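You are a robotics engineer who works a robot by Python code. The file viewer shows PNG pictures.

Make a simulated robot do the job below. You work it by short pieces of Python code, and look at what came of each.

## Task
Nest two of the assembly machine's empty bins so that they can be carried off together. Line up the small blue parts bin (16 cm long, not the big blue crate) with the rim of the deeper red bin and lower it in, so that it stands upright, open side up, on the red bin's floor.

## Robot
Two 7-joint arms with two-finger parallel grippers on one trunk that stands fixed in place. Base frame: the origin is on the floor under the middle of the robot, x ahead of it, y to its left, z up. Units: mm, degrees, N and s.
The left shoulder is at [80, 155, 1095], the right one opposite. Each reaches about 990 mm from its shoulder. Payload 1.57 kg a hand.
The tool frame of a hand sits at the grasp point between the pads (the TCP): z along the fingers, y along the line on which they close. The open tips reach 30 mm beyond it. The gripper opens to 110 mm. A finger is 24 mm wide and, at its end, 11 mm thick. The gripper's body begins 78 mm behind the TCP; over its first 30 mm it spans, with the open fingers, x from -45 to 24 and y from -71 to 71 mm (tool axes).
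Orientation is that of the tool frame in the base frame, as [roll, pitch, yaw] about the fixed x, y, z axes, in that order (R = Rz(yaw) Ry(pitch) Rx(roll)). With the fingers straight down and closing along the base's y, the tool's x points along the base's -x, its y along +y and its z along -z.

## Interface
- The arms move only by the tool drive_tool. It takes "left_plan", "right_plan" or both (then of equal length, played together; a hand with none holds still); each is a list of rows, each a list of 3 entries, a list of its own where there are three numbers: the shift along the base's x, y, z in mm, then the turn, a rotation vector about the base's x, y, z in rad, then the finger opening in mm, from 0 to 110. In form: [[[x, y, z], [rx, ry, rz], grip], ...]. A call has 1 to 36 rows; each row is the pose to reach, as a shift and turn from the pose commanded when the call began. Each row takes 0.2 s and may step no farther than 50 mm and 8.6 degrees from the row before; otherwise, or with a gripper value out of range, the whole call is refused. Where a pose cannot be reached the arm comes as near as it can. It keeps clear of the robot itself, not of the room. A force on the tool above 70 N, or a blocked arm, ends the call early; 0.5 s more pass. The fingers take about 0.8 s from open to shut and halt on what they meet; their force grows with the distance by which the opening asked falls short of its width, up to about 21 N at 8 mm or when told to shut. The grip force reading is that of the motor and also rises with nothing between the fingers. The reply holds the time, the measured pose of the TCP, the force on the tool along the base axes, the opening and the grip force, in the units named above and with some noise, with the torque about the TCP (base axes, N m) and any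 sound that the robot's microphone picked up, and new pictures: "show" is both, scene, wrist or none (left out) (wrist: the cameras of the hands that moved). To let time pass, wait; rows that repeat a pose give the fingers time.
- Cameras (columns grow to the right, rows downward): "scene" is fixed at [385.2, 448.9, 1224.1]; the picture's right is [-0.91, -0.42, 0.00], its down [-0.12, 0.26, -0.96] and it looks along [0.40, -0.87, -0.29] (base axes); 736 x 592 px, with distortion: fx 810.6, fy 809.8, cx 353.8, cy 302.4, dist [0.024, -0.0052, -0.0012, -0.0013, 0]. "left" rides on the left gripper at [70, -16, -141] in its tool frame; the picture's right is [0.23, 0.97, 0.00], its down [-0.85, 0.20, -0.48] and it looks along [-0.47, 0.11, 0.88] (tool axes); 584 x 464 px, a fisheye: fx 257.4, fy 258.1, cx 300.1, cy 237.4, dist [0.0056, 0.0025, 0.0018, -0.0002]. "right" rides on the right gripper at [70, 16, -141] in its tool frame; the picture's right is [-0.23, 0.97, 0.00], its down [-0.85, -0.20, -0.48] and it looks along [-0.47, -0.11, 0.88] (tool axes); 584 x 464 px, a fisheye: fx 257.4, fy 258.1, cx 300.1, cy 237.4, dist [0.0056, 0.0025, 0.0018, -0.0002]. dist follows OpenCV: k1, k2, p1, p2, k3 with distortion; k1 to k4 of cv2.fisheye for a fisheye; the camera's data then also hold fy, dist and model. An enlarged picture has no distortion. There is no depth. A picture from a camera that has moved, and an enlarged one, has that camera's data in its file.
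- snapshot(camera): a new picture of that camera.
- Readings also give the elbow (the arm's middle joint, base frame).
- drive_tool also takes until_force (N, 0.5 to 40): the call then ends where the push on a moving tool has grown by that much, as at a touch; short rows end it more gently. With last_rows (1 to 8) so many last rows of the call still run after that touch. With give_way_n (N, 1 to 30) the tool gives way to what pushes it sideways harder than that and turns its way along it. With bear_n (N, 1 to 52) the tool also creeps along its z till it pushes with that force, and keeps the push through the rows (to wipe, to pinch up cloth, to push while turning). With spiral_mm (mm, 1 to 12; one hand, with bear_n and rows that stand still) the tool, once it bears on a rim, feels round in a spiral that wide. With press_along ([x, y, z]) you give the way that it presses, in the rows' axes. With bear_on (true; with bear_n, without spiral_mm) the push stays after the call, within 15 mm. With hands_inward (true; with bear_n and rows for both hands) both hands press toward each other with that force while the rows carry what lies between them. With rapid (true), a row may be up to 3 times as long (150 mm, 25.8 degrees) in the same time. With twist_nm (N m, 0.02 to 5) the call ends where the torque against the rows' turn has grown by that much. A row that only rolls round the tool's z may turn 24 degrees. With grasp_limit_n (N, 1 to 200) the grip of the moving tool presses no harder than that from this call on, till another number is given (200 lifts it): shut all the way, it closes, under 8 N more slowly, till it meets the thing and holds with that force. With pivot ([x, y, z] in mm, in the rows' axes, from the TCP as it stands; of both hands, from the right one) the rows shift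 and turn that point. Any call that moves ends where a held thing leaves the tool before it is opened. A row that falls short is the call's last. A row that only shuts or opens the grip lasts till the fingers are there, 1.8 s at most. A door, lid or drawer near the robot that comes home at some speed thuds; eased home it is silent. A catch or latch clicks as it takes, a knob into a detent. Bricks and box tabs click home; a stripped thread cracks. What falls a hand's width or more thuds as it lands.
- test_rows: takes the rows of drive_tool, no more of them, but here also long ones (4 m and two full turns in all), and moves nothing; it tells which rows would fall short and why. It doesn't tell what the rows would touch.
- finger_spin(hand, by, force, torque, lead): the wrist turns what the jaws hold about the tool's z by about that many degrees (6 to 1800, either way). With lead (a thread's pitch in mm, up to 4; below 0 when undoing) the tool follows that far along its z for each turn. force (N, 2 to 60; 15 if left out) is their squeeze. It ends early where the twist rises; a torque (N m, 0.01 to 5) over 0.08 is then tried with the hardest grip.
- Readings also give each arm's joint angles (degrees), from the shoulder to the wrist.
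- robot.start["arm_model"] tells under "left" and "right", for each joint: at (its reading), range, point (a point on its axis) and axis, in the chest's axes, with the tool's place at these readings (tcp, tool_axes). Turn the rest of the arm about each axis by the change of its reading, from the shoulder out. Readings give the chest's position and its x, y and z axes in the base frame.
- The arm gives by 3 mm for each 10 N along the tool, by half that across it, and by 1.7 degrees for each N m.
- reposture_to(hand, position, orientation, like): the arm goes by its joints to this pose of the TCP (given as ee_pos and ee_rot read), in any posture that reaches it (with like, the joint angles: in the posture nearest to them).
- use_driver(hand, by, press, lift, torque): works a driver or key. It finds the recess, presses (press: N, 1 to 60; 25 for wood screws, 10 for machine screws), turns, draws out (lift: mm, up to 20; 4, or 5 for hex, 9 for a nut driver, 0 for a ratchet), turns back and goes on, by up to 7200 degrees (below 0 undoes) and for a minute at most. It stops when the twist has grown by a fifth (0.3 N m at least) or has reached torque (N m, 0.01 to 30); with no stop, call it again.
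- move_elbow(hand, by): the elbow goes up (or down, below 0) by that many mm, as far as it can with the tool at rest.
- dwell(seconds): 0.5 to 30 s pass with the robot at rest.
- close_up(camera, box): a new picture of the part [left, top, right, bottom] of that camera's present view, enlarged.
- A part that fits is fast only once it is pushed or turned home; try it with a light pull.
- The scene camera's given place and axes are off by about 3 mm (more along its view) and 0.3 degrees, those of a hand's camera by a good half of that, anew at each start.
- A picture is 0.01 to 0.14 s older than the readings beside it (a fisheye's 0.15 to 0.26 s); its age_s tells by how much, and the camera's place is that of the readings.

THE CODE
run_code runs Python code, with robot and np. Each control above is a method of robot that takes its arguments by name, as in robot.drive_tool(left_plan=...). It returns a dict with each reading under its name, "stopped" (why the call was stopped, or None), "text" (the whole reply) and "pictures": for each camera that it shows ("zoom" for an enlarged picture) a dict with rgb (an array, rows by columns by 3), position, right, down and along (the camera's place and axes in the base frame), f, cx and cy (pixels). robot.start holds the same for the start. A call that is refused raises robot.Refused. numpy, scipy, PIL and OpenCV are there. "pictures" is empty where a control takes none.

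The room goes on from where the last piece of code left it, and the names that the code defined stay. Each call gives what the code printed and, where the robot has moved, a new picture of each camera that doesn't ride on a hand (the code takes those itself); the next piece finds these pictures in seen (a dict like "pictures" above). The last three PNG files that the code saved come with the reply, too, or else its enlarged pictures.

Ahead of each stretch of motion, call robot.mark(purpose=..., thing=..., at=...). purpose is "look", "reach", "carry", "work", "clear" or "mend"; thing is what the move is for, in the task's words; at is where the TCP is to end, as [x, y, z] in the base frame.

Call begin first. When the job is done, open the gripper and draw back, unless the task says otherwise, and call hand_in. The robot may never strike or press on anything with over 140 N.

Request:
begin()

```text
The code runs in /workdir/runs/start0.
time_s: 0.0
left_ee_pos: [605.8, -10.2, 1159.7]
left_ee_rot: [180.0, -0.2, 180.0]
left_ft_force: [-0.8, 0.0, -0.6]
left_ft_torque: [0.02, -0.01, -0.01]
left_width: 110.5
left_gripper_force: 0.0
left_joint angles: [-22.3, 27.8, -0.5, 76.7, -8.5, 79.0, 23.8]
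left_elbow: [282.1, 125.5, 1433.7]
right_ee_pos: [510.3, -518.3, 1152.1]
right_ee_rot: [-179.9, -0.1, 180.0]
right_ft_force: [0.3, -0.3, 0.2]
right_ft_torque: [-0.01, 0.02, -0.02]
right_width: 109.9
right_gripper_force: 0.2
right_joint angles: [42.4, 21.1, 9.2, 74.7, -11.0, 79.3, -32.4]
right_elbow: [215.2, -322.1, 1425.4]
chest position: [83.5, -1.7, 1094.4]
chest axes: [[1.0, -0.0002, -0.0031], [0.0002, 1.0, 0.0012], [0.0031, -0.0012, 1.0]]
at 0 s; pictures: scene
```

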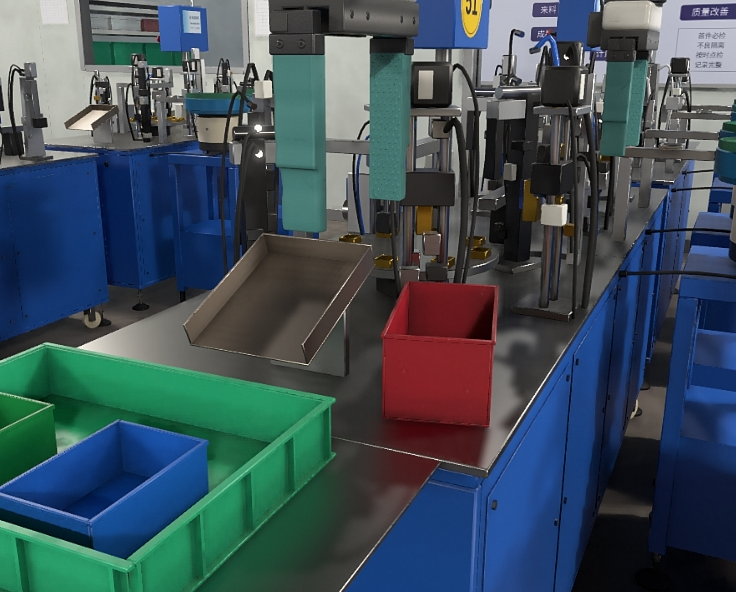

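```python
from PIL import Image
import cv2
print(robot.start.keys())
print(robot.start['arm_model'])
P={}
for c in ['scene','left','right']:
    r=robot.snapshot(camera=c)
    for k,v in r['pictures'].items():
        P[k]=v
        print(k,{a:b for a,b in v.items() if a!='rgb'})
        Image.fromarray(v['rgb']).resize((v['rgb'].shape[1]*2,v['rgb'].shape[0]*2),Image.LANCZOS).save(f'{k}0.png')
```

```text
dict_keys(['stopped', 'text', 'time_s', 'left_ee_pos', 'left_ee_rot', 'left_ft_force', 'left_ft_torque', 'left_width', 'left_gripper_force', 'left_joint angles', 'left_elbow', 'right_ee_pos', 'right_ee_rot', 'right_ft_force', 'right_ft_torque', 'right_width', 'right_gripper_force', 'right_joint angles', 'right_elbow', 'chest position', 'chest axes', 'pictures', 'arm_model'])
{'left': {'at': [-22.35, 27.77, -0.46, 76.72, -8.48, 78.96, 23.78], 'range': [[-129.0, 129.0], [-84.0, 118.0], [-147.0, 147.0], [2.0, 147.0], [-164.0, 164.0], [-115.0, 115.0], [-172.0, 172.0]], 'point': [[-3.0, 132.2, -147.9], [-3.4, 156.3, 0.2], [46.9, 152.4, 106.4], [196.2, 128.0, 338.8], [305.0, 86.2, 355.5], [517.6, -7.5, 311.5], [518.0, -7.6, 241.5]], 'axis': [[-0.0031, 0.1605, 0.987], [0.3807, 0.9129, -0.1472], [-0.4281, 0.0329, -0.9031], [0.374, 0.9162, -0.1439], [-0.899, 0.3963, 0.1862], [0.4035, 0.915, 0.0009], [-0.0053, 0.0013, 1.0]], 'slides': [False, False, False, False, False, False, False], 'tcp': [518.9, -7.8, 68.5], 'tool_axes': [[-1.0, 0.0002, -0.0053], [0.0002, 1.0, -0.0013], [0.0053, -0.0013, -1.0]]}, 'right': {'at': [42.41, 21.15, 9.2, 74.66, -11.03, 79.33, -32.41], 'range': [[-129.0, 129.0], [-84.0, 118.0], [-147.0, 147.0], [2.0, 147.0], [-164.0, 164.0], [-115.0, 115.0], [-172.0, 172.0]], 'point': [[-3.0, -130.0, -147.6], [-3.4, -153.7, 0.5], [27.6, -199.3, 104.5], [130.3, -322.7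, 330.5], [224.5, -391.3, 347.6], [420.9, -516.0, 305.1], [421.3, -516.1, 235.1]], 'axis': [[0.0031, 0.1582, -0.9874], [0.674, 0.7291, 0.1189], [0.2636, -0.3877, 0.8833], [0.5551, 0.8098, 0.1898], [0.8305, -0.5271, -0.1798], [0.5361, 0.8441, 0.0016], [0.0054, -0.0015, -1.0]], 'slides': [False, False, False, False, False, False, False], 'tcp': [422.3, -516.4, 62.1], 'tool_axes': [[-1.0, 0.0003, -0.0054], [0.0003, 1.0, -0.0015], [0.0054, -0.0015, -1.0]]}}
scene {'position': array([ 385.2,  448.9, 1224.1]), 'right': array([-0.9065, -0.4221,  0.    ]), 'down': array([-0.1222,  0.2625, -0.9572]), 'along': array([ 0.404 , -0.8677, -0.2896]), 'f': 810.6, 'cx': 353.8, 'cy': 302.4, 'fy': 809.8, 'dist': array([ 0.024 , -0.0052, -0.0012, -0.0013,  0.    ]), 'model': 'radial', 'age_s': 0.087}
left {'position': array([ 535.9,  -26.8, 1299.7]), 'right': array([-0.227 ,  0.9738,  0.0012]), 'down': array([0.8554, 0.1989, 0.4783]), 'along': array([ 0.4656,  0.1096, -0.8782]), 'f': 257.4, 'cx': 300.1, 'cy': 237.4, 'fy': 258.1, 'dist': array([ 0.0056,  0.0025,  0.0018, -0.0002]), 'model': 'fisheye', 'age_s': 0.217}
right {'position': array([ 438. , -502.2, 1293. ]), 'right': array([2.287e-01, 9.735e-01, 5.000e-04]), 'down': array([ 0.8554, -0.2011,  0.4775]), 'along': array([ 0.465 , -0.1088, -0.8787]), 'f': 257.4, 'cx': 300.1, 'cy': 237.4, 'fy': 258.1, 'dist': array([ 0.0056,  0.0025,  0.0018, -0.0002]), 'model': 'fisheye', 'age_s': 0.192}
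at 0 s; pictures: scene0.png, left0.png, right0.png
```

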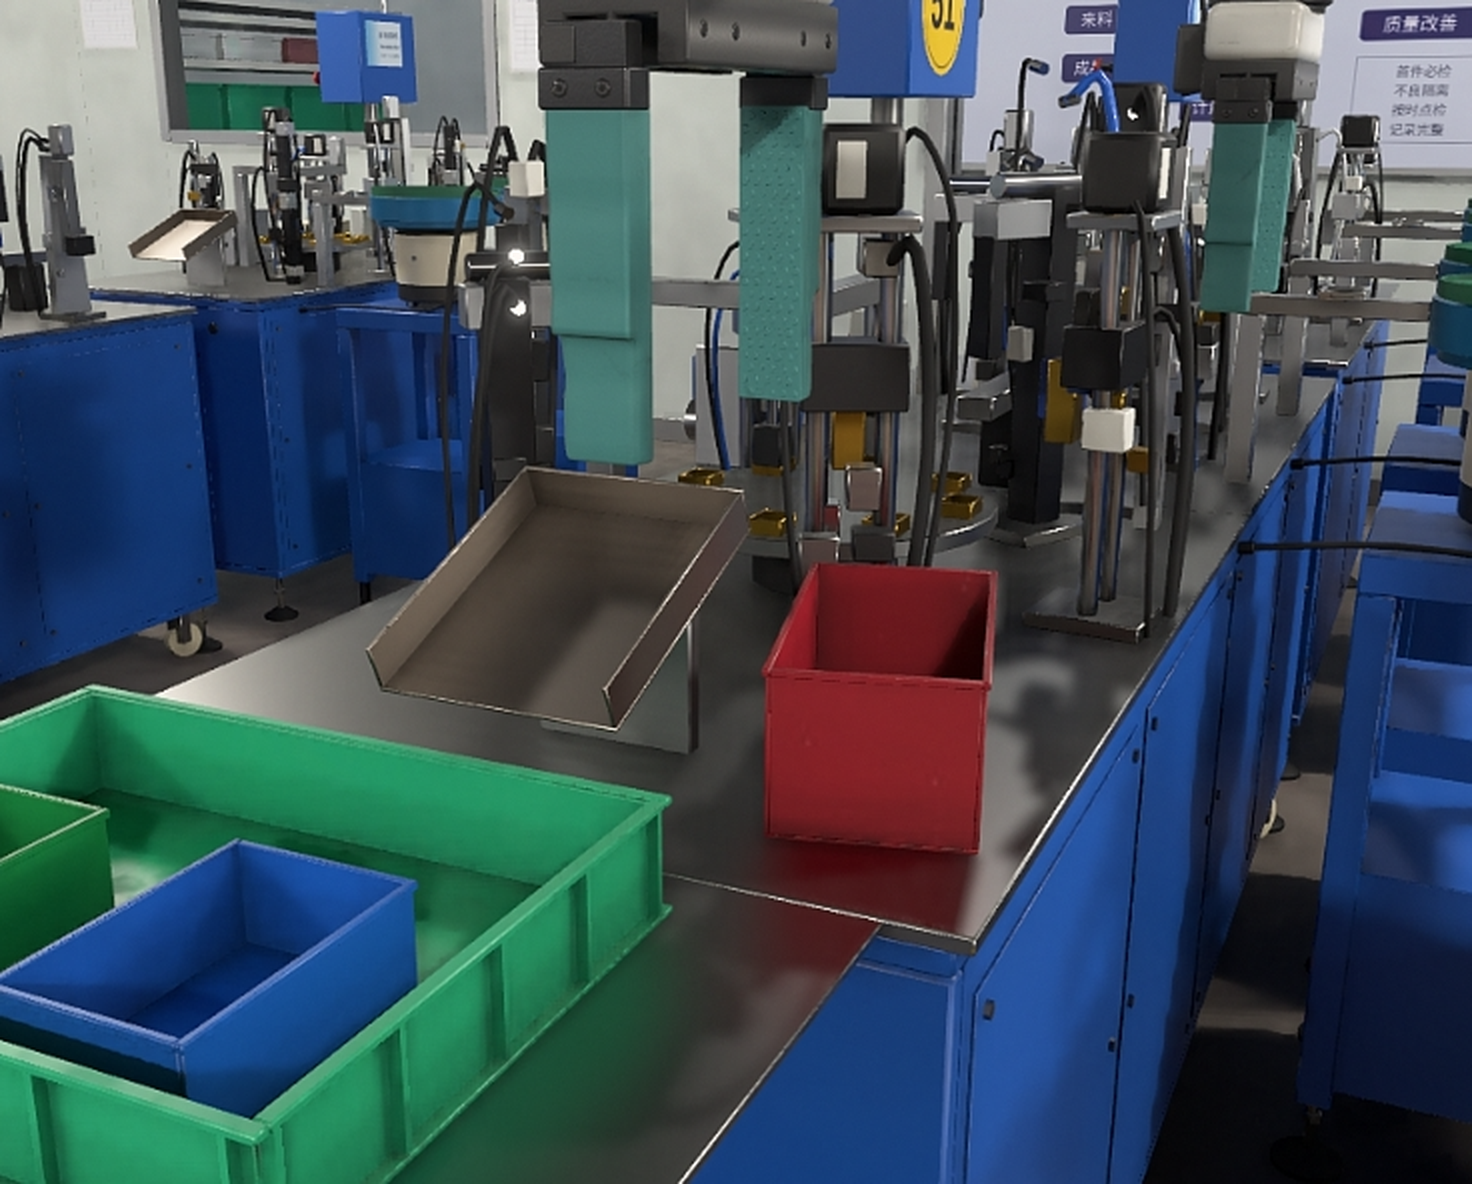

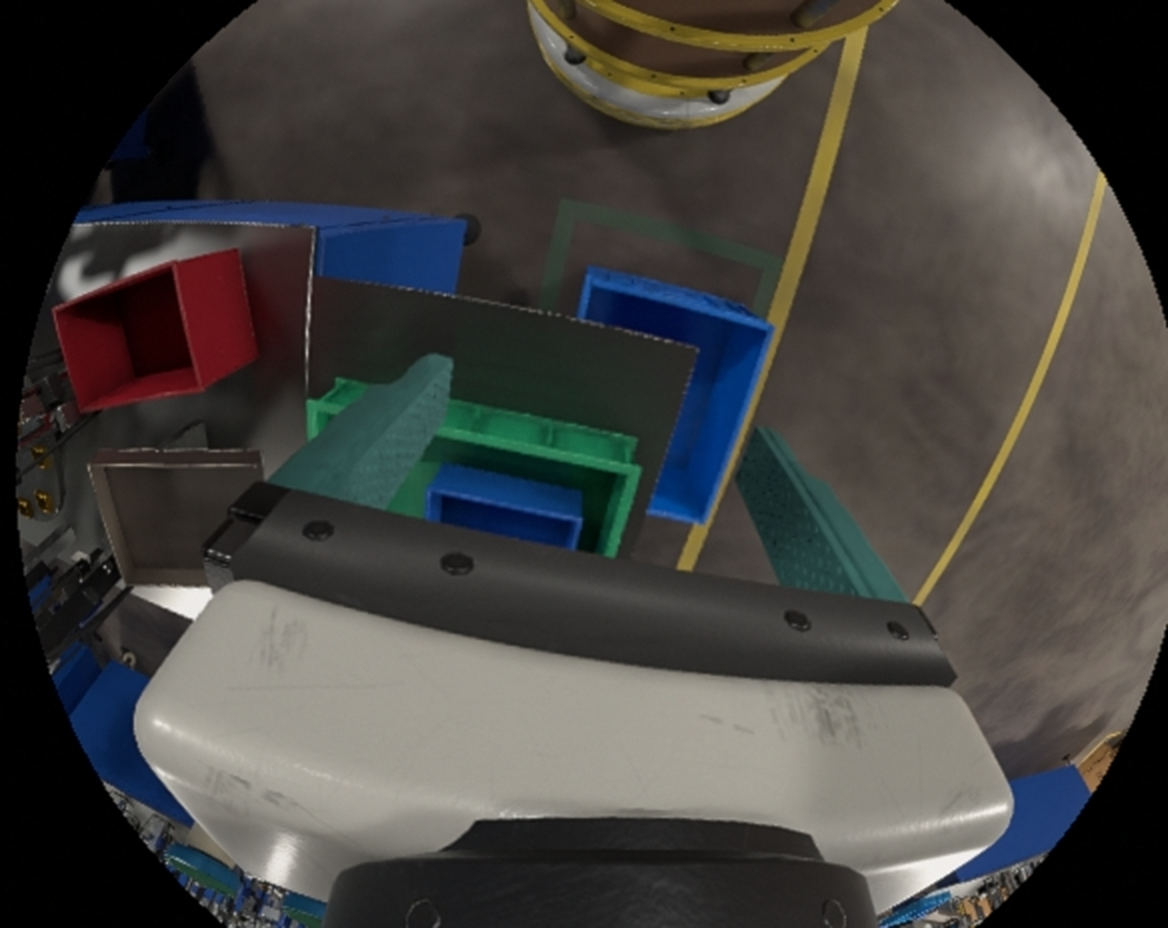

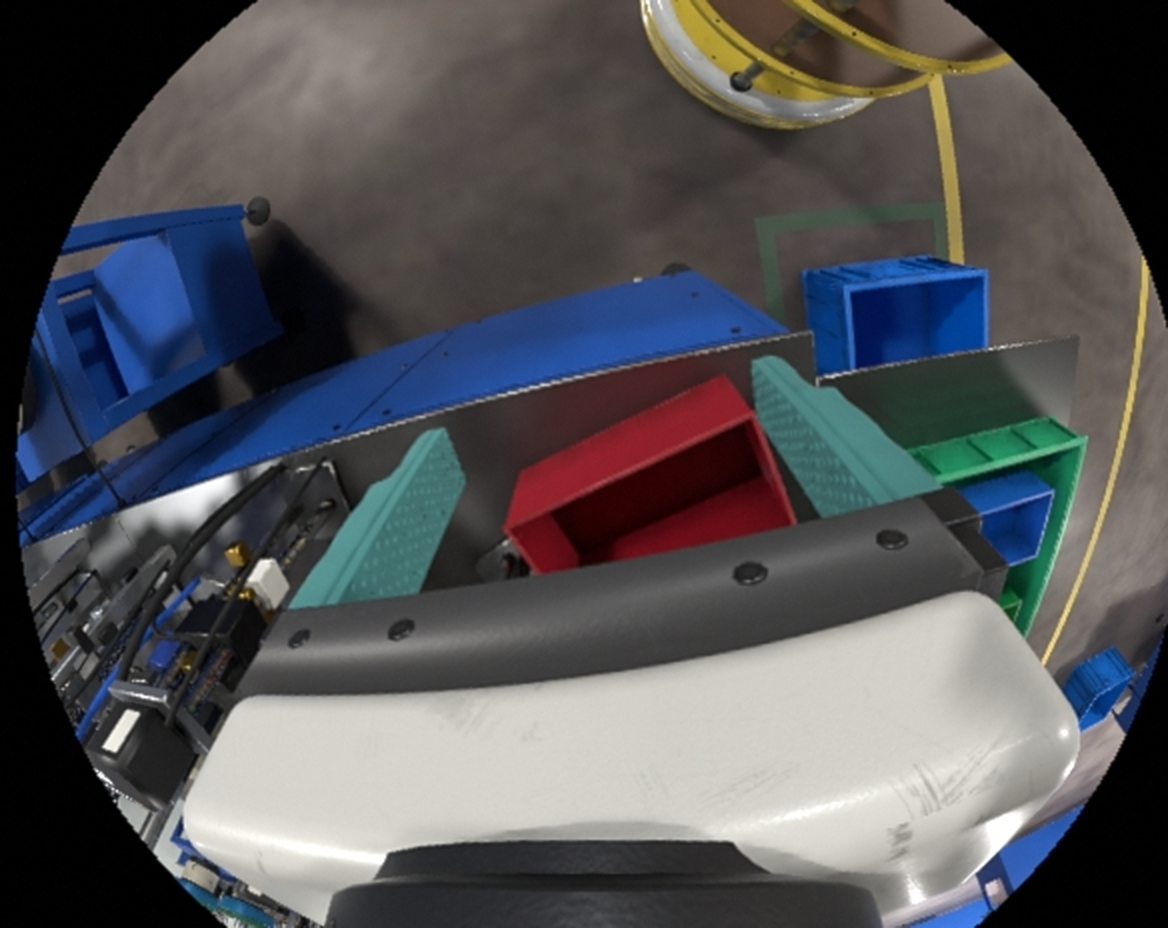

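```python
Z={}
def zoom(name,cam,box):
    r=robot.close_up(camera=cam,box=box)
    v=r['pictures']['zoom']; Z[name]=v
    Image.fromarray(v['rgb']).save(name+'.png')
    print(name,v['rgb'].shape,{a:b for a,b in v.items() if a!='rgb'})
    return v
zoom('s_red','scene',[360,265,525,435])
zoom('s_blue','scene',[0,390,230,580])
zoom('l_red','left',[15,110,145,220])
```

```text
s_red (589, 736, 3) {'position': array([ 385.2,  448.9, 1224.1]), 'right': array([-0.9065, -0.4221,  0.    ]), 'down': array([-0.1222,  0.2625, -0.9572]), 'along': array([ 0.404 , -0.8677, -0.2896]), 'f': 2804.6, 'cx': 61.1, 'cy': 129.4, 'age_s': 0.087}
s_blue (589, 736, 3) {'position': array([ 385.2,  448.9, 1224.1]), 'right': array([-0.9065, -0.4221,  0.    ]), 'down': array([-0.1222,  0.2625, -0.9572]), 'along': array([ 0.404 , -0.8677, -0.2896]), 'f': 2513.9, 'cx': 1104.5, 'cy': -271.1, 'age_s': 0.087}
l_red (584, 584, 3) {'position': array([ 535.9,  -26.8, 1299.7]), 'right': array([-0.227 ,  0.9738,  0.0012]), 'down': array([0.8554, 0.1989, 0.4783]), 'along': array([ 0.4656,  0.1096, -0.8782]), 'f': 282.5, 'cx': 605.6, 'cy': 605.6, 'age_s': 0.217}
at 0 s; pictures: s_red.png, s_blue.png, l_red.png
```

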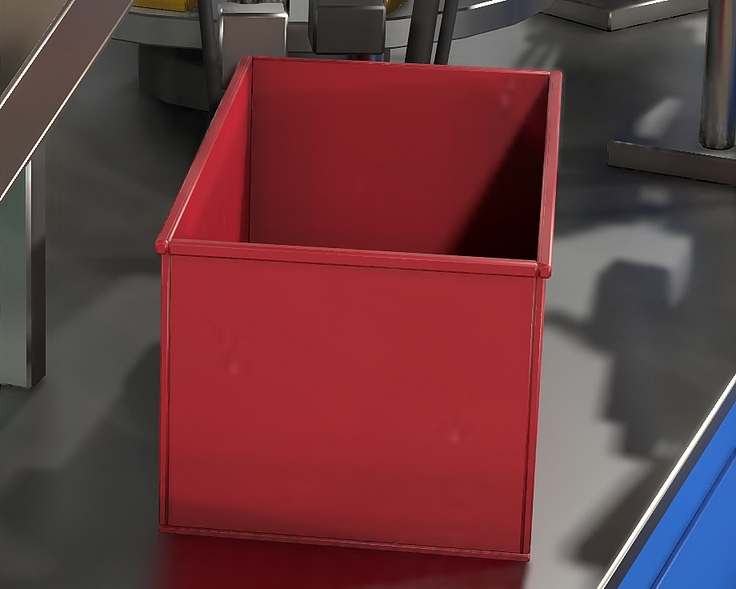

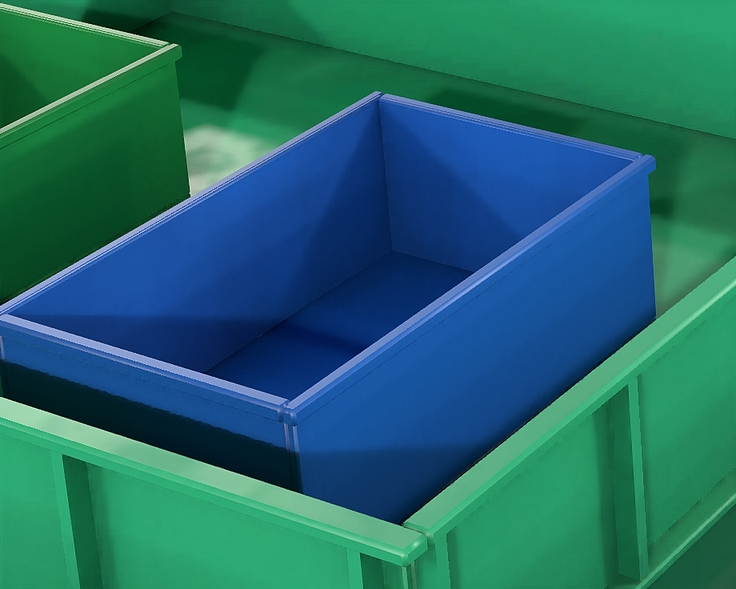

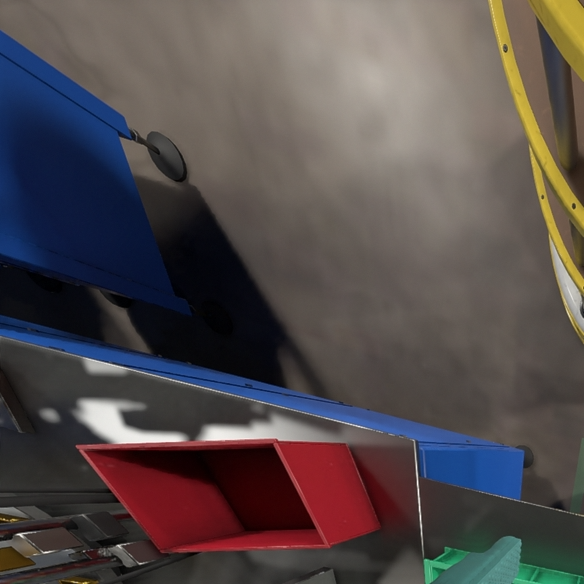

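```python
zoom('l_blue','left',[205,222,300,285])
zoom('r_red','right',[245,180,410,295])
zoom('r_blue','right',[470,225,540,295])
```

```text
l_blue (584, 584, 3) {'position': array([ 535.9,  -26.8, 1299.7]), 'right': array([-0.227 ,  0.9738,  0.0012]), 'down': array([0.8554, 0.1989, 0.4783]), 'along': array([ 0.4656,  0.1096, -0.8782]), 'f': 1492.9, 'cx': 584.6, 'cy': 192.5, 'age_s': 0.217}
r_red (584, 584, 3) {'position': array([ 438. , -502.2, 1293. ]), 'right': array([2.287e-01, 9.735e-01, 5.000e-04]), 'down': array([ 0.8554, -0.2011,  0.4775]), 'along': array([ 0.465 , -0.1088, -0.8787]), 'f': 854.4, 'cx': 188.6, 'cy': 291.4, 'age_s': 0.192}
r_blue (584, 584, 3) {'position': array([ 438. , -502.2, 1293. ]), 'right': array([2.287e-01, 9.735e-01, 5.000e-04]), 'down': array([ 0.8554, -0.2011,  0.4775]), 'along': array([ 0.465 , -0.1088, -0.8787]), 'f': 993.6, 'cx': -768.6, 'cy': 164.1, 'age_s': 0.192}
at 0 s; pictures: l_blue.png, r_red.png, r_blue.png
```

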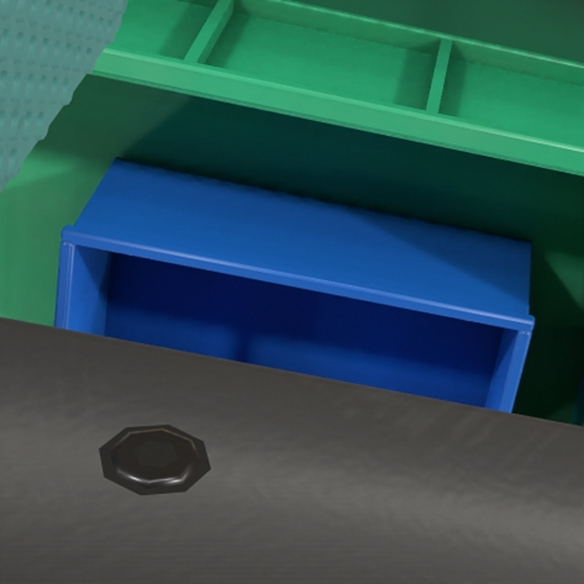

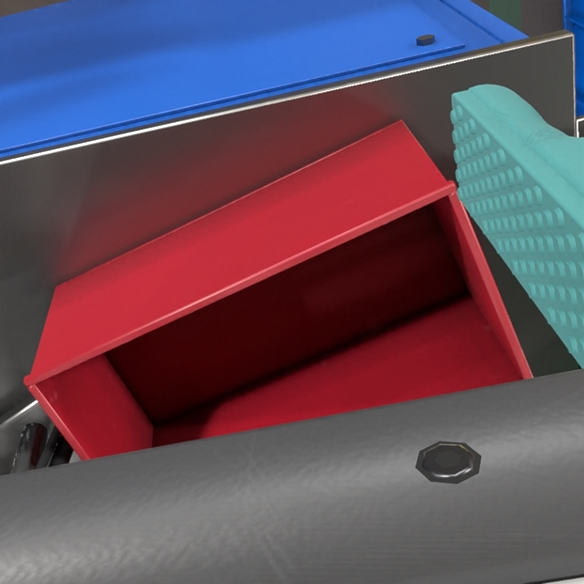

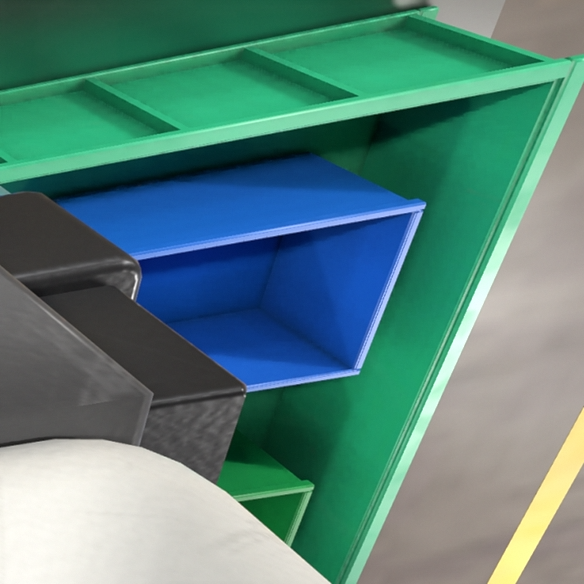

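```python
from scipy.optimize import least_squares
from scipy.spatial.transform import Rotation as Rot
def ray(v,p):
    if v.get('model')=='fisheye':
        K=np.array([[v['f'],0,v['cx']],[0,v['fy'],v['cy']],[0,0,1.]])
        x,y=cv2.fisheye.undistortPoints(np.array([[p]],float),K,np.array(v['dist']))[0,0]
    elif v.get('model')=='radial':
        K=np.array([[v['f'],0,v['cx']],[0,v['fy'],v['cy']],[0,0,1.]])
        x,y=cv2.undistortPoints(np.array([[p]],float),K,np.array(v['dist']))[0,0]
    else:
        x,y=(p[0]-v['cx'])/v['f'],(p[1]-v['cy'])/v['f']
    d=v['right']*x+v['down']*y+v['along']
    return np.array(v['position']),d/np.linalg.norm(d)
def proj(v,X):
    d=np.asarray(X,float)-v['position']
    c=np.array([d@v['right'],d@v['down'],d@v['along']])
    if v.get('model')=='fisheye':
        r=np.hypot(c[0],c[1]); th=np.arctan2(r,c[2]); k=v['dist']
        td=th*(1+k[0]*th**2+k[1]*th**4+k[2]*th**6+k[3]*th**8)
        return np.array([v['cx']+v['f']*td*c[0]/r,v['cy']+v['fy']*td*c[1]/r])
    if v.get('model')=='radial':
        K=np.array([[v['f'],0,v['cx']],[0,v['fy'],v['cy']],[0,0,1.]])
        return cv2.projectPoints(c[None],np.zeros(3),np.zeros(3),K,np.array(v['dist']))[0][0,0]
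    return np.array([v['cx']+v['f']*c[0]/c[2],v['cy']+v['f']*c[1]/c[2]])
def tri(obs):
    A=np.zeros((3,3));b=np.zeros(3);R=[]
    for v,p in obs:
        o,d=ray(v,p);M=np.eye(3)-np.outer(d,d);A+=M;b+=M@o;R.append((o,M))
    X=np.linalg.solve(A,b)
    return X.round(1),[round(float(np.linalg.norm(M@(X-o))),1) for o,M in R]
def onz(v,p,z):
    o,d=ray(v,p);return (o+d*(z-o[2])/d[2]).round(1)
red={'tNL':[('s_red',(551,265)),('l_red',(276,440)),('r_red',(455,184))],
'tFL':[('s_red',(156,240)),('l_red',(329,546))],
'tNR':[('s_red',(562,71)),('l_red',(76,446)),('r_red',(25,380))],
'tFR':[('s_red',(243,56)),('l_red',(162,552))],
'bNL':[('s_red',(529,561)),('l_red',(346,444)),('r_red',(402,120))],
'bFL':[('s_red',(160,532)),('l_red',(381,529))],
'bNR':[('r_red',(56,286))]}
blue={'tNL':[('s_blue',(290,408)),('l_blue',(534,322)),('r_blue',(425,205))],
'tNR':[('s_blue',(655,157)),('l_blue',(62,233))],
'tFR':[('s_blue',(378,92))],
'tFL':[('r_blue',(359,374))],
'bNL':[('l_blue',(531,241)),('r_blue',(313,153))],
'bNR':[('l_blue',(116,158))]}
for B in (red,blue):
    for k,o in B.items():
        if len(o)>1: print(k,tri([(Z[n],p) for n,p in o]))
def corner(q,k):
    cx,cy,yaw,W,L,zt,zb,lip=q
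    w,l=(W/2,L/2) if k[0]=='t' else (W/2-lip,L/2-lip)
    u=w if k[1]=='F' else -w; v=l if k[2]=='L' else -l
    a=np.radians(yaw)
    return np.array([cx+u*np.cos(a)-v*np.sin(a),cy+u*np.sin(a)+v*np.cos(a),zt if k[0]=='t' else zb])
def fit(B,q0):
    def res(q):
        r=[]
        for k,o in B.items():
            X=corner(q,k)
            for n,p in o:
                oo,d=ray(Z[n],p); r+=list(np.cross(X-oo,d))
        return r
    s=least_squares(res,q0);print(s.x.round(1),np.abs(s.fun).max());return s.x
qr=fit(red,[580,-400,10,130,200,950,830,2])
qb=fit(blue,[700,-50,0,100,160,900,830,2])
```

```text
tNL (array([ 610.9, -412.3,  911.4]), [3.4, 2.8, 1.4])
tFL (array([ 734.3, -374.7,  914.9]), [0.8, 0.8])
tNR (array([ 671.4, -647. ,  911.5]), [3.5, 3.2, 1.0])
tFR (array([ 794.3, -603.5,  915.6]), [2.5, 2.5])
bNL (array([ 613.3, -414.5,  803.6]), [3.0, 2.3, 0.7])
bFL (array([ 735.8, -379.3,  805.5]), [2.9, 2.9])
tNL (array([819.7,  19.8, 867.3]), [1.7, 2.1, 2.3])
tNR (array([ 816.8, -139.8,  868.2]), [2.1, 2.1])
bNL (array([822.2,  19.1, 809.4]), [1.1, 1.1])
[ 704.6 -513.2   14.6  130.7  242.1  911.3  804.2    1.5] 3.7917231933881794
[873.8 -60.8  -1.1 111.1 160.  867.7 810.7   2.1] 2.236221989667172
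at 0 s; pictures: none, as the robot has not moved
```

```python
S=P['scene'];L=P['left'];Rr=P['right']
h=lambda x,y:(x/2-0.25,y/2-0.25)
print('chute low near top',tri([(S,h(604,686)),(L,h(261,465))]))
print('chute low near bottom',tri([(S,h(615,728)),(L,h(259,451))]))
print('chute high near top',tri([(S,h(744,491)),(L,h(89,464))]))
print('chute high far top',tri([(S,h(527,467)),(L,h(125,585))]))
print('green NR',tri([(S,h(670,797)),(L,h(308,401))]))
print('green NL',tri([(S,h(258,1130)),(L,h(641,466)),(Rr,h(1087,438))]))
print('white cube',tri([(S,h(1108,428)),(Rr,h(266,583))]))
print('motor',tri([(S,h(1125,170)),(Rr,h(135,750))]))
print('table corner',tri([(S,h(975,940)),(L,h(314,228)),(Rr,h(811,334))]))
zoom('s_mach','scene',[340,0,620,330])
zoom('r_mach','right',[20,200,290,420])
zoom('l_mach','left',[5,150,140,330])
```

```text
chute low near top (array([ 801.9, -305.3,  916.9]), [0.9, 0.9])
chute low near bottom (array([ 810.2, -332.5,  880.7]), [1.0, 1.0])
chute high near top (array([ 803.1, -499. ,  989.6]), [2.3, 2.3])
chute high far top (array([ 969.4, -503.7,  989.9]), [1.7, 1.7])
green NR (array([ 744.8, -271.5,  873.2]), [1.6, 1.6])
green NL (array([746. ,  59.3, 873.4]), [0.9, 2.7, 2.9])
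white cube (array([ 643. , -876.3,  979.4]), [1.0, 1.0])
motor (array([ 651.4, -920.3, 1179.3]), [1.6, 1.6])
table corner (array([ 586.7, -316.8,  800.7]), [2.4, 1.6, 1.8])
s_mach (589, 736, 3) {'position': array([ 385.2,  448.9, 1224.1]), 'right': array([-0.9065, -0.4221,  0.    ]), 'down': array([-0.1222,  0.2625, -0.9572]), 'along': array([ 0.404 , -0.8677, -0.2896]), 'f': 1450.6, 'cx': 142.3, 'cy': 539.2, 'age_s': 0.087}
r_mach (584, 584, 3) {'position': array([ 438. , -502.2, 1293. ]), 'right': array([2.287e-01, 9.735e-01, 5.000e-04]), 'down': array([ 0.8554, -0.2011,  0.4775]), 'along': array([ 0.465 , -0.1088, -0.8787]), 'f': 243.9, 'cx': 523.1, 'cy': 60.6, 'age_s': 0.192}
l_mach (584, 584, 3) {'position': array([ 535.9,  -26.8, 1299.7]), 'right': array([-0.227 ,  0.9738,  0.0012]), 'down': array([0.8554, 0.1989, 0.4783]), 'along': array([ 0.4656,  0.1096, -0.8782]), 'f': 136.1, 'cx': 291.8, 'cy': 291.8, 'age_s': 0.217}
at 0 s; pictures: s_mach.png, r_mach.png, l_mach.png
```

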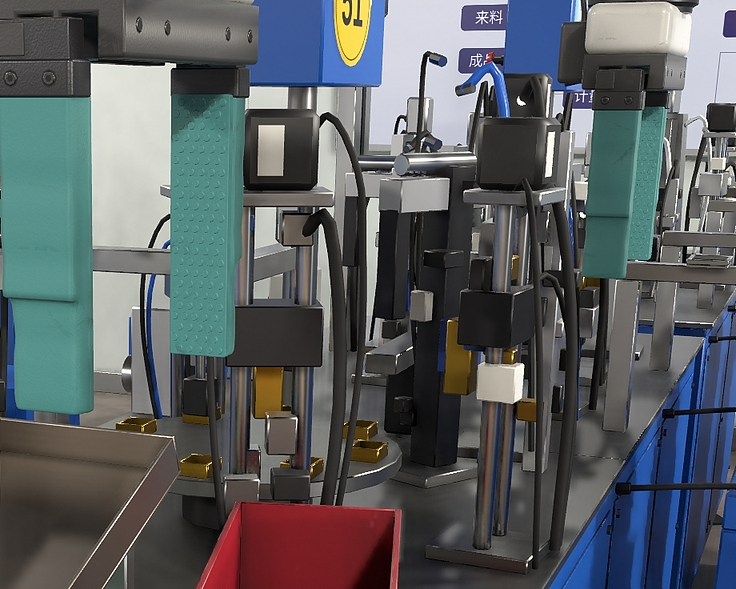

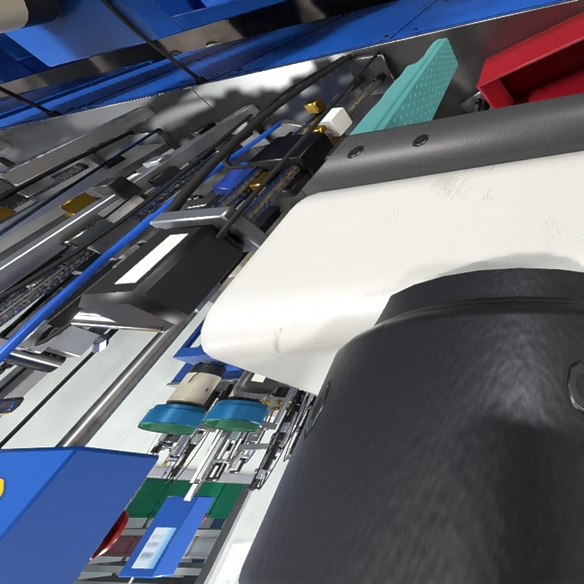

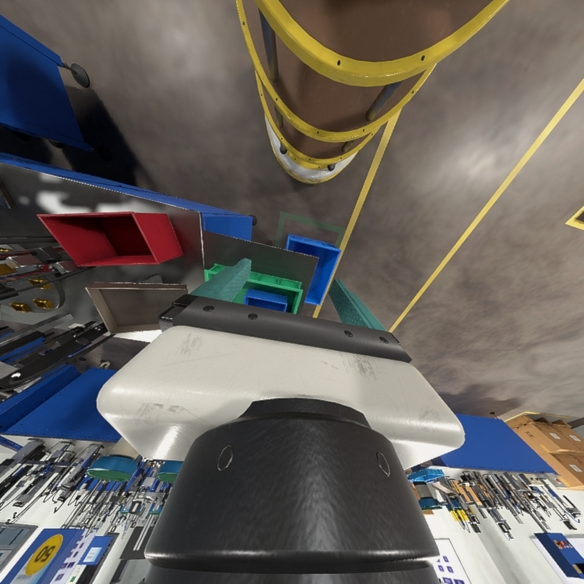

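```python
zoom('s_red2','scene',[378,270,502,360])
zoom('s_blue2','scene',[100,405,222,500])
def Rtool(tilt,yaw):
    # fingers lean forward (+x') by tilt, closing axis = y rotated by yaw
    return Rot.from_euler('z',yaw,degrees=True)*Rot.from_euler('y',-tilt,degrees=True)*Rot.from_euler('xyz',[180,0,180],degrees=True)
print(Rtool(20,0).as_matrix().round(2))
cur_p=np.array(robot.start['right_ee_pos']);cur_R=Rot.from_euler('xyz',robot.start['right_ee_rot'],degrees=True)
def row(p,R,g): return [list(map(float,np.array(p)-cur_p)),list(map(float,(R*cur_R.inv()).as_rotvec())),float(g)]
for t in (10,15,18,22,26):
    rows=[row([700,-300,1080],Rtool(t,-1),40),row([860,-139,940],Rtool(t,-1),40),row([872,-139,858],Rtool(t,-1),40),row([872,-139,960],Rtool(t,-1),40),row([720,-300,1000],Rtool(t,5),40),row([720,-572,1000],Rtool(t,14.6),40),row([720,-572,855],Rtool(t,14.6),40)]
    print(t,robot.test_rows(right_plan=rows)['text'])
```

```text
s_red2 (589, 736, 3) {'position': array([ 385.2,  448.9, 1224.1]), 'right': array([-0.9065, -0.4221,  0.    ]), 'down': array([-0.1222,  0.2625, -0.9572]), 'along': array([ 0.404 , -0.8677, -0.2896]), 'f': 4811.9, 'cx': -143.6, 'cy': 219.3, 'age_s': 0.087}
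s_blue2 (589, 736, 3) {'position': array([ 385.2,  448.9, 1224.1]), 'right': array([-0.9065, -0.4221,  0.    ]), 'down': array([-0.1222,  0.2625, -0.9572]), 'along': array([ 0.404 , -0.8677, -0.2896]), 'f': 4914.3, 'cx': 1533.1, 'cy': -615.1, 'age_s': 0.087}
[[-0.94  0.    0.34]
 [ 0.    1.    0.  ]
 [-0.34  0.   -0.94]]
10 right hand would fall short: row 4, 6 (row 4: the arm is stretched; short by 91.0 mm and 0.0 degrees; another posture of the arm reaches the last pose)
15 every row is in reach
18 every row is in reach
22 every row is in reach
26 every row is in reach
at 0 s; pictures: scene, s_red2.png, s_blue2.png
```

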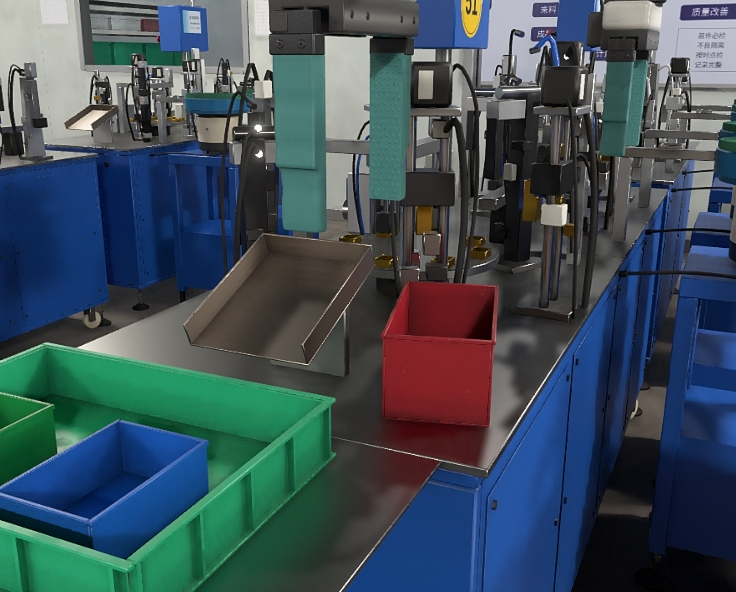

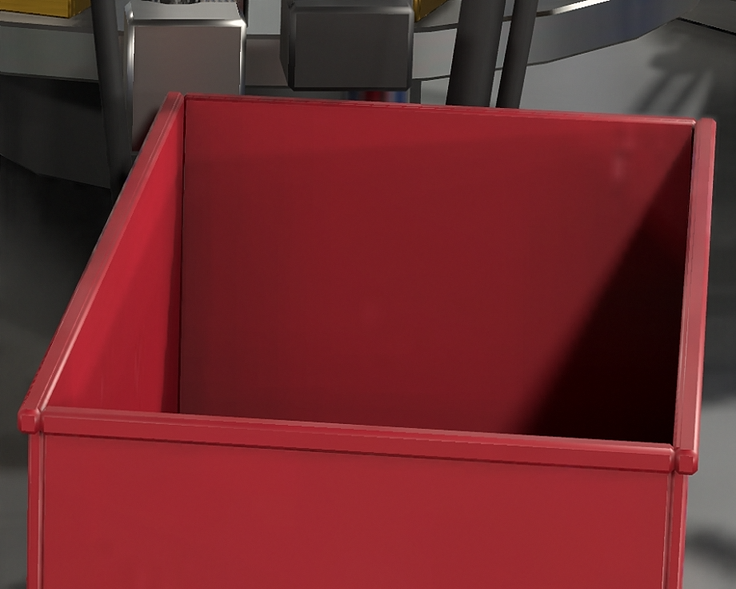

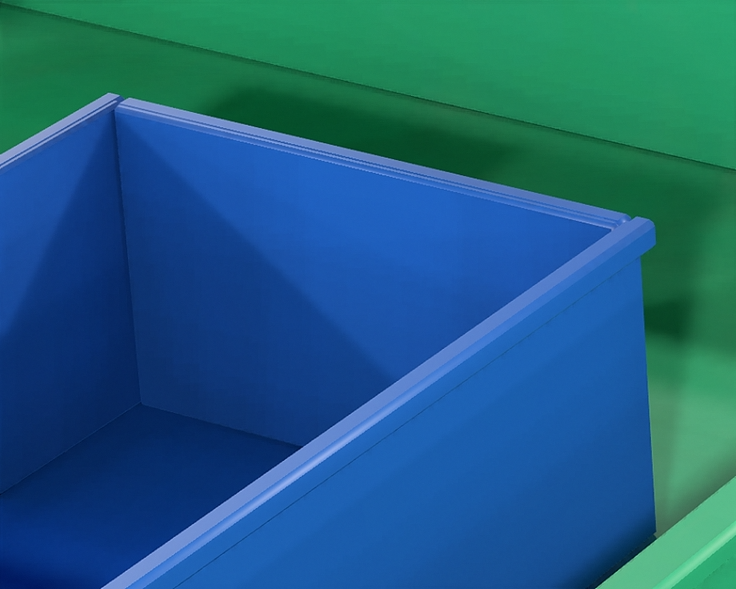

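```python
from scipy.interpolate import CubicSpline, PchipInterpolator
state={'p':cur_p.copy(),'R':cur_R,'g':110.}
def upd(r):
    state['p']=np.array(r['right_ee_pos']);state['R']=Rot.from_euler('xyz',r['right_ee_rot'],degrees=True)
def bez(C,u):
    C=[np.array(c,float) for c in C]
    while len(C)>1: C=[(1-u)*a+u*b for a,b in zip(C[:-1],C[1:])]
    return C[0]
def path(ctrl,R1,g1,n,rot_span=(0,1)):
    p0,R0,g0=state['p'],state['R'],state['g']
    us=np.linspace(0,1,400);pts=np.array([bez([p0]+list(ctrl),u) for u in us])
    s=np.r_[0,np.cumsum(np.linalg.norm(np.diff(pts,axis=0),axis=1))]
    rv=(R1*R0.inv()).as_rotvec() if R1 is not None else np.zeros(3)
    rows=[]
    for i in range(1,n+1):
        t=i/n;e=0.5-0.5*np.cos(np.pi*t)
        p=np.array([np.interp(e*s[-1],s,pts[:,k]) for k in range(3)])
        er=np.clip((e-rot_span[0])/(rot_span[1]-rot_span[0]),0,1)
        rows.append([[float(x) for x in p-p0],[float(x) for x in rv*er],float(g0+(g1-g0)*e)])
    return rows
pre=np.array([848,-139,922.])
rows=path([[680,-400,1130],[815,-150,1030],pre],Rtool(20,-1.1),40,20,(0,0.9))
for r_ in rows: print((np.array(r_[0])+state['p']).round(0))
t=robot.test_rows(right_plan=rows)['text'];print(t)
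if 'every row' in t:
    robot.mark(purpose='reach',thing='small blue parts bin',at=pre.tolist())
    r=robot.drive_tool(right_plan=rows,show='none');upd(r);state['g']=40;print(r['text'])
    v=robot.snapshot(camera='right')['pictures']['right'];P['r1']=v
    Image.fromarray(v['rgb']).resize((1168,928),Image.LANCZOS).save('r1.png')
```

```text
[ 513. -516. 1152.]
[ 522. -510. 1150.]
[ 535. -500. 1148.]
[ 554. -485. 1145.]
[ 575. -466. 1139.]
[ 600. -442. 1133.]
[ 626. -415. 1124.]
[ 653. -385. 1113.]
[ 680. -353. 1100.]
[ 707. -319. 1085.]
[ 732. -286. 1068.]
[ 756. -254. 1050.]
[ 778. -224. 1030.]
[ 797. -197. 1010.]
[ 814. -175.  989.]
[ 827. -158.  969.]
[ 837. -147.  950.]
[ 843. -142.  935.]
[ 847. -139.  925.]
[ 848. -139.  922.]
every row is in reach
time_s: 5.0
left_ee_pos: [607.0, -10.2, 1159.8]
left_ee_rot: [180.0, -0.2, 180.0]
left_ft_force: [-1.0, -0.1, -0.9]
left_ft_torque: [-0.01, 0.02, -0.02]
left_width: 110.5
left_gripper_force: 0.0
left_joint angles: [-22.4, 27.7, -0.5, 76.8, -8.5, 79.0, 23.9]
left_elbow: [281.2, 124.7, 1432.4]
right_ee_pos: [843.8, -139.1, 924.5]
right_ee_rot: [179.8, 20.0, 178.9]
right_ft_force: [-1.4, 0.5, -0.3]
right_ft_torque: [-0.01, -0.02, -0.02]
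right_width: 40.1
right_gripper_force: 0.0
right_joint angles: [0.6, 57.2, 6.0, 60.1, -20.9, 44.3, 13.9]
right_elbow: [431.6, -184.6, 1273.1]
right joints allow a turn about the tool's z of: [140.0, -200.0]
chest position: [84.1, -1.1, 1094.8]
chest axes: [[1.0, 0.0, -0.0039], [0.0, 1.0, 0.0003], [0.0039, -0.0003, 1.0]]
at 5 s; pictures: scene, r1.png
```

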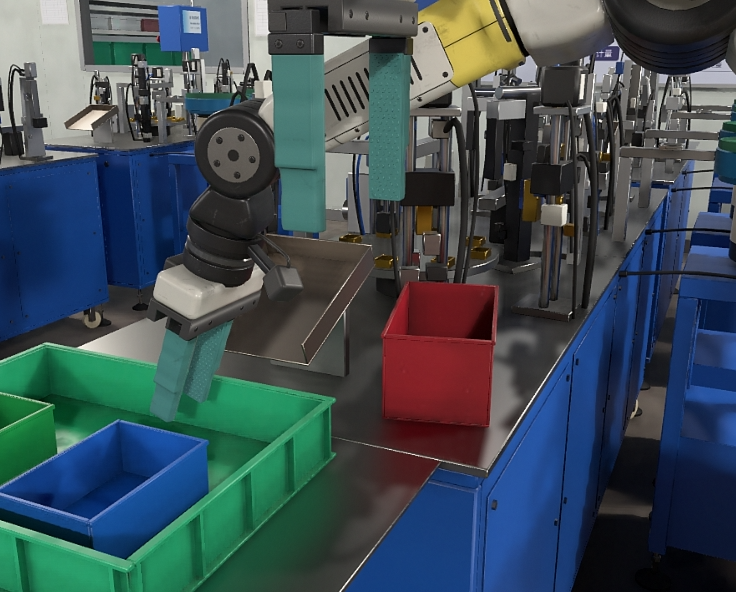

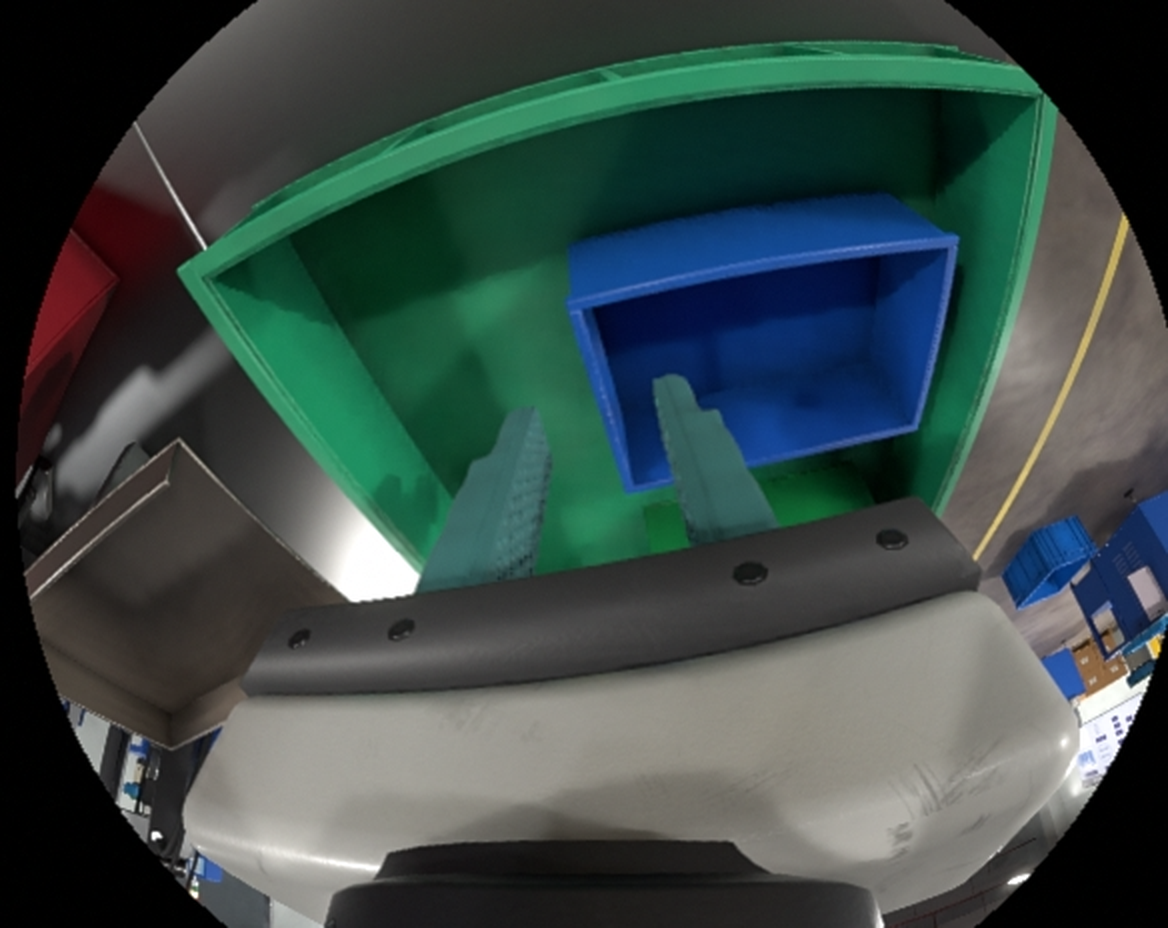

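```python
zoom('r1_blue','right',[275,85,490,255])
zoom('r1_wall','right',[245,110,375,255])
zoom('s1','scene',[100,330,260,470])
print({a:b for a,b in P['r1'].items() if a!='rgb'})
print(state['p']+state['R'].apply([70,16,-141]))
r=robot.snapshot(camera='right');print(r.keys(),r['text'],r['pictures']['right']['position'])
```

```text
r1_blue (584, 584, 3) {'position': array([ 731.1, -120.5, 1033. ]), 'right': array([0.2305, 0.9698, 0.0806]), 'down': array([ 0.6361, -0.2128,  0.7417]), 'along': array([ 0.7364, -0.1197, -0.6659]), 'f': 497.4, 'cx': 54.9, 'cy': 482.6, 'age_s': 0.201}
r1_wall (584, 584, 3) {'position': array([ 731.1, -120.5, 1033. ]), 'right': array([0.2305, 0.9698, 0.0806]), 'down': array([ 0.6361, -0.2128,  0.7417]), 'along': array([ 0.7364, -0.1197, -0.6659]), 'f': 935.9, 'cx': 249.8, 'cy': 518.3, 'age_s': 0.201}
s1 (589, 736, 3) {'position': array([ 385.2,  448.9, 1224.1]), 'right': array([-0.9065, -0.4221,  0.    ]), 'down': array([-0.1222,  0.2625, -0.9572]), 'along': array([ 0.404 , -0.8677, -0.2896]), 'f': 3409.3, 'cx': 1096.6, 'cy': -116.2, 'age_s': 0.096}
{'position': array([ 731.1, -120.5, 1033. ]), 'right': array([0.2305, 0.9698, 0.0806]), 'down': array([ 0.6361, -0.2128,  0.7417]), 'along': array([ 0.7364, -0.1197, -0.6659]), 'f': 257.4, 'cx': 300.1, 'cy': 237.4, 'fy': 258.1, 'dist': array([ 0.0056,  0.0025,  0.0018, -0.0002]), 'model': 'fisheye', 'age_s': 0.201}
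[ 730.09658964 -121.4062039  1033.10692451]
dict_keys(['stopped', 'text', 'taken', 'pictures']) taken [ 731.1 -120.5 1033. ]
at 5 s; pictures: r1_blue.png, r1_wall.png, s1.png
```

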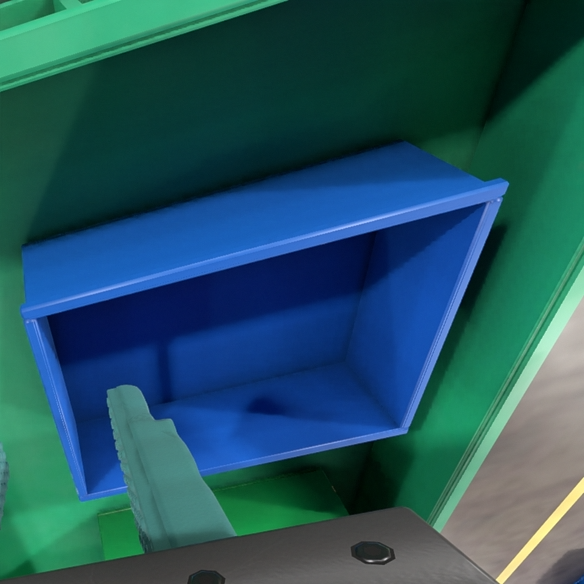

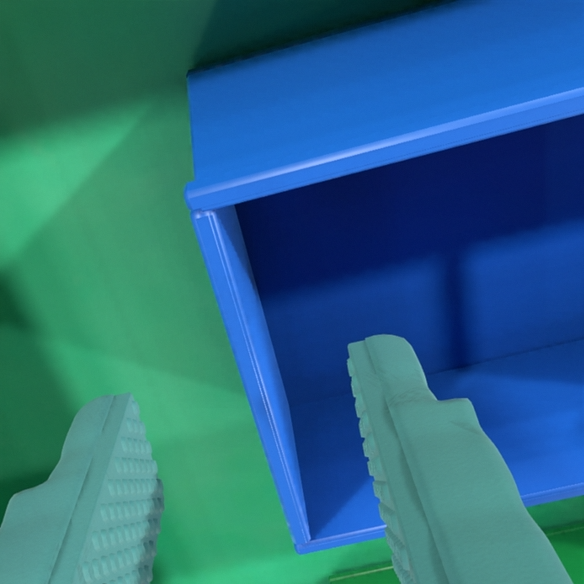

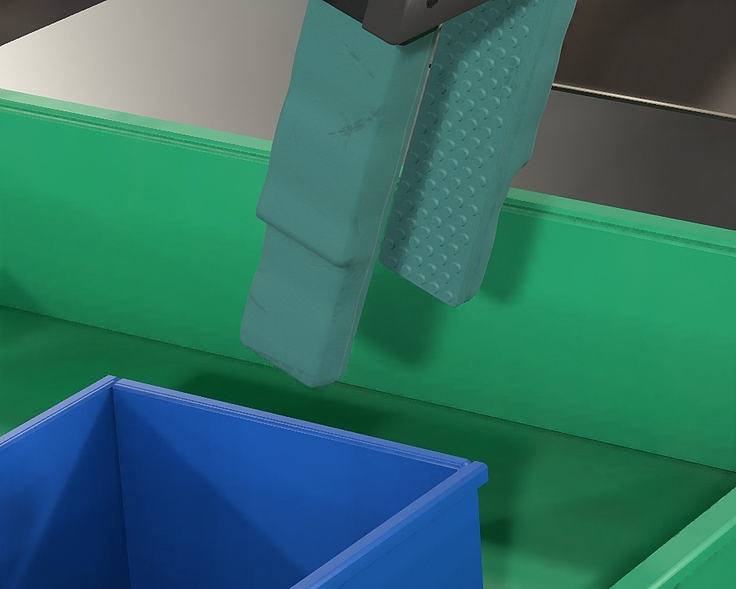

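```python
b1={'tNR':(22,312),'tNL':(508,183),'tFL':(408,433),'tFR':(80,501),'bNR':(22,246),'bNL':(405,140)}
blue2={k:list(v) for k,v in blue.items()}
for k,p in b1.items():
    blue2[k].append(('r1_blue',p))
    print(k,onz(Z['r1_blue'],p,867.7 if k[0]=='t' else 809),tri([(Z[n],pp) for n,pp in blue2[k]]))
qb=fit(blue2,qb)
# bundle fit with camera errors
def camgrp(n): return n[0]
def bundle(sets,q0s):
    nq=8*len(sets)
    def res(x):
        r=[]
        E={g:x[nq+6*i:nq+6*i+6] for i,g in enumerate('slr')}
        for j,B in enumerate(sets):
            q=x[8*j:8*j+8]
            for k,o in B.items():
                X=corner(q,k)
                for n,p in o:
                    v=corr(Z[n],E[camgrp(n)]);oo,d=ray(v,p)
                    r+=list(np.cross(X-oo,d)/(0.5 if n[0]=='s' else 0.8 if n[1]!='_' else 1.2))
        for g in 'slr':
            s=1 if g=='s' else 0.6
            r+=list(E[g][:3]/(3*s))+list(E[g][3:]/(0.3*s))
        return r
    s=least_squares(res,np.r_[np.concatenate(q0s),np.zeros(18)])
    return s
def corr(v,e):
    M=np.c_[v['right'],v['down'],v['along']]
    M2=M@Rot.from_rotvec(np.radians(e[3:])).as_matrix()
    w=dict(v);w['position']=v['position']+M@e[:3];w['right'],w['down'],w['along']=M2.T
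    return w
s=bundle([red,blue2],[qr,qb]);np.set_printoptions(suppress=True)
print(s.x[:8].round(1),s.x[8:16].round(1),s.x[16:].reshape(3,6).round(2),np.abs(s.fun).max(),sep='\n')
```

```text
tNR [ 820.9 -140.3  867.7] (array([ 818.5, -140.4,  867.8]), [3.1, 1.2, 2.1])
tNL [820.7  21.4 867.7] (array([819.7,  20. , 867.7]), [2.0, 1.9, 2.3, 1.1])
tFL [933.7  22.4 867.7] (array([941.3,  27.8, 861.2]), [0.2, 0.2])
tFR [ 932.1 -141.   867.7] (array([ 927.1, -140.9,  869.1]), [2.2, 2.2])
bNR [ 822.7 -138.6  809. ] (array([ 826. , -139.3,  800.7]), [0.1, 0.1])
bNL [823.2  21.4 809. ] (array([822.3,  19.6, 809.9]), [1.4, 1.1, 1.1])
[ 8.746e+02 -6.040e+01 -6.000e-01  1.113e+02  1.607e+02  8.681e+02
  8.111e+02  2.100e+00] 2.380672968683143
[ 705.5 -513.7   14.5  132.2  241.7  912.   803.4    1.9]
[875.3 -60.1  -0.3 110.9 161.4 867.1 809.7   1.6]
[[-0.96 -0.16 -0.77  0.01 -0.14  0.07]
 [ 0.4   0.64 -1.97  0.03 -0.11  0.08]
 [-0.93 -1.33  0.63 -0.05  0.1  -0.08]]
1.610006796839798
at 5 s; pictures: none, as the robot has not moved
```

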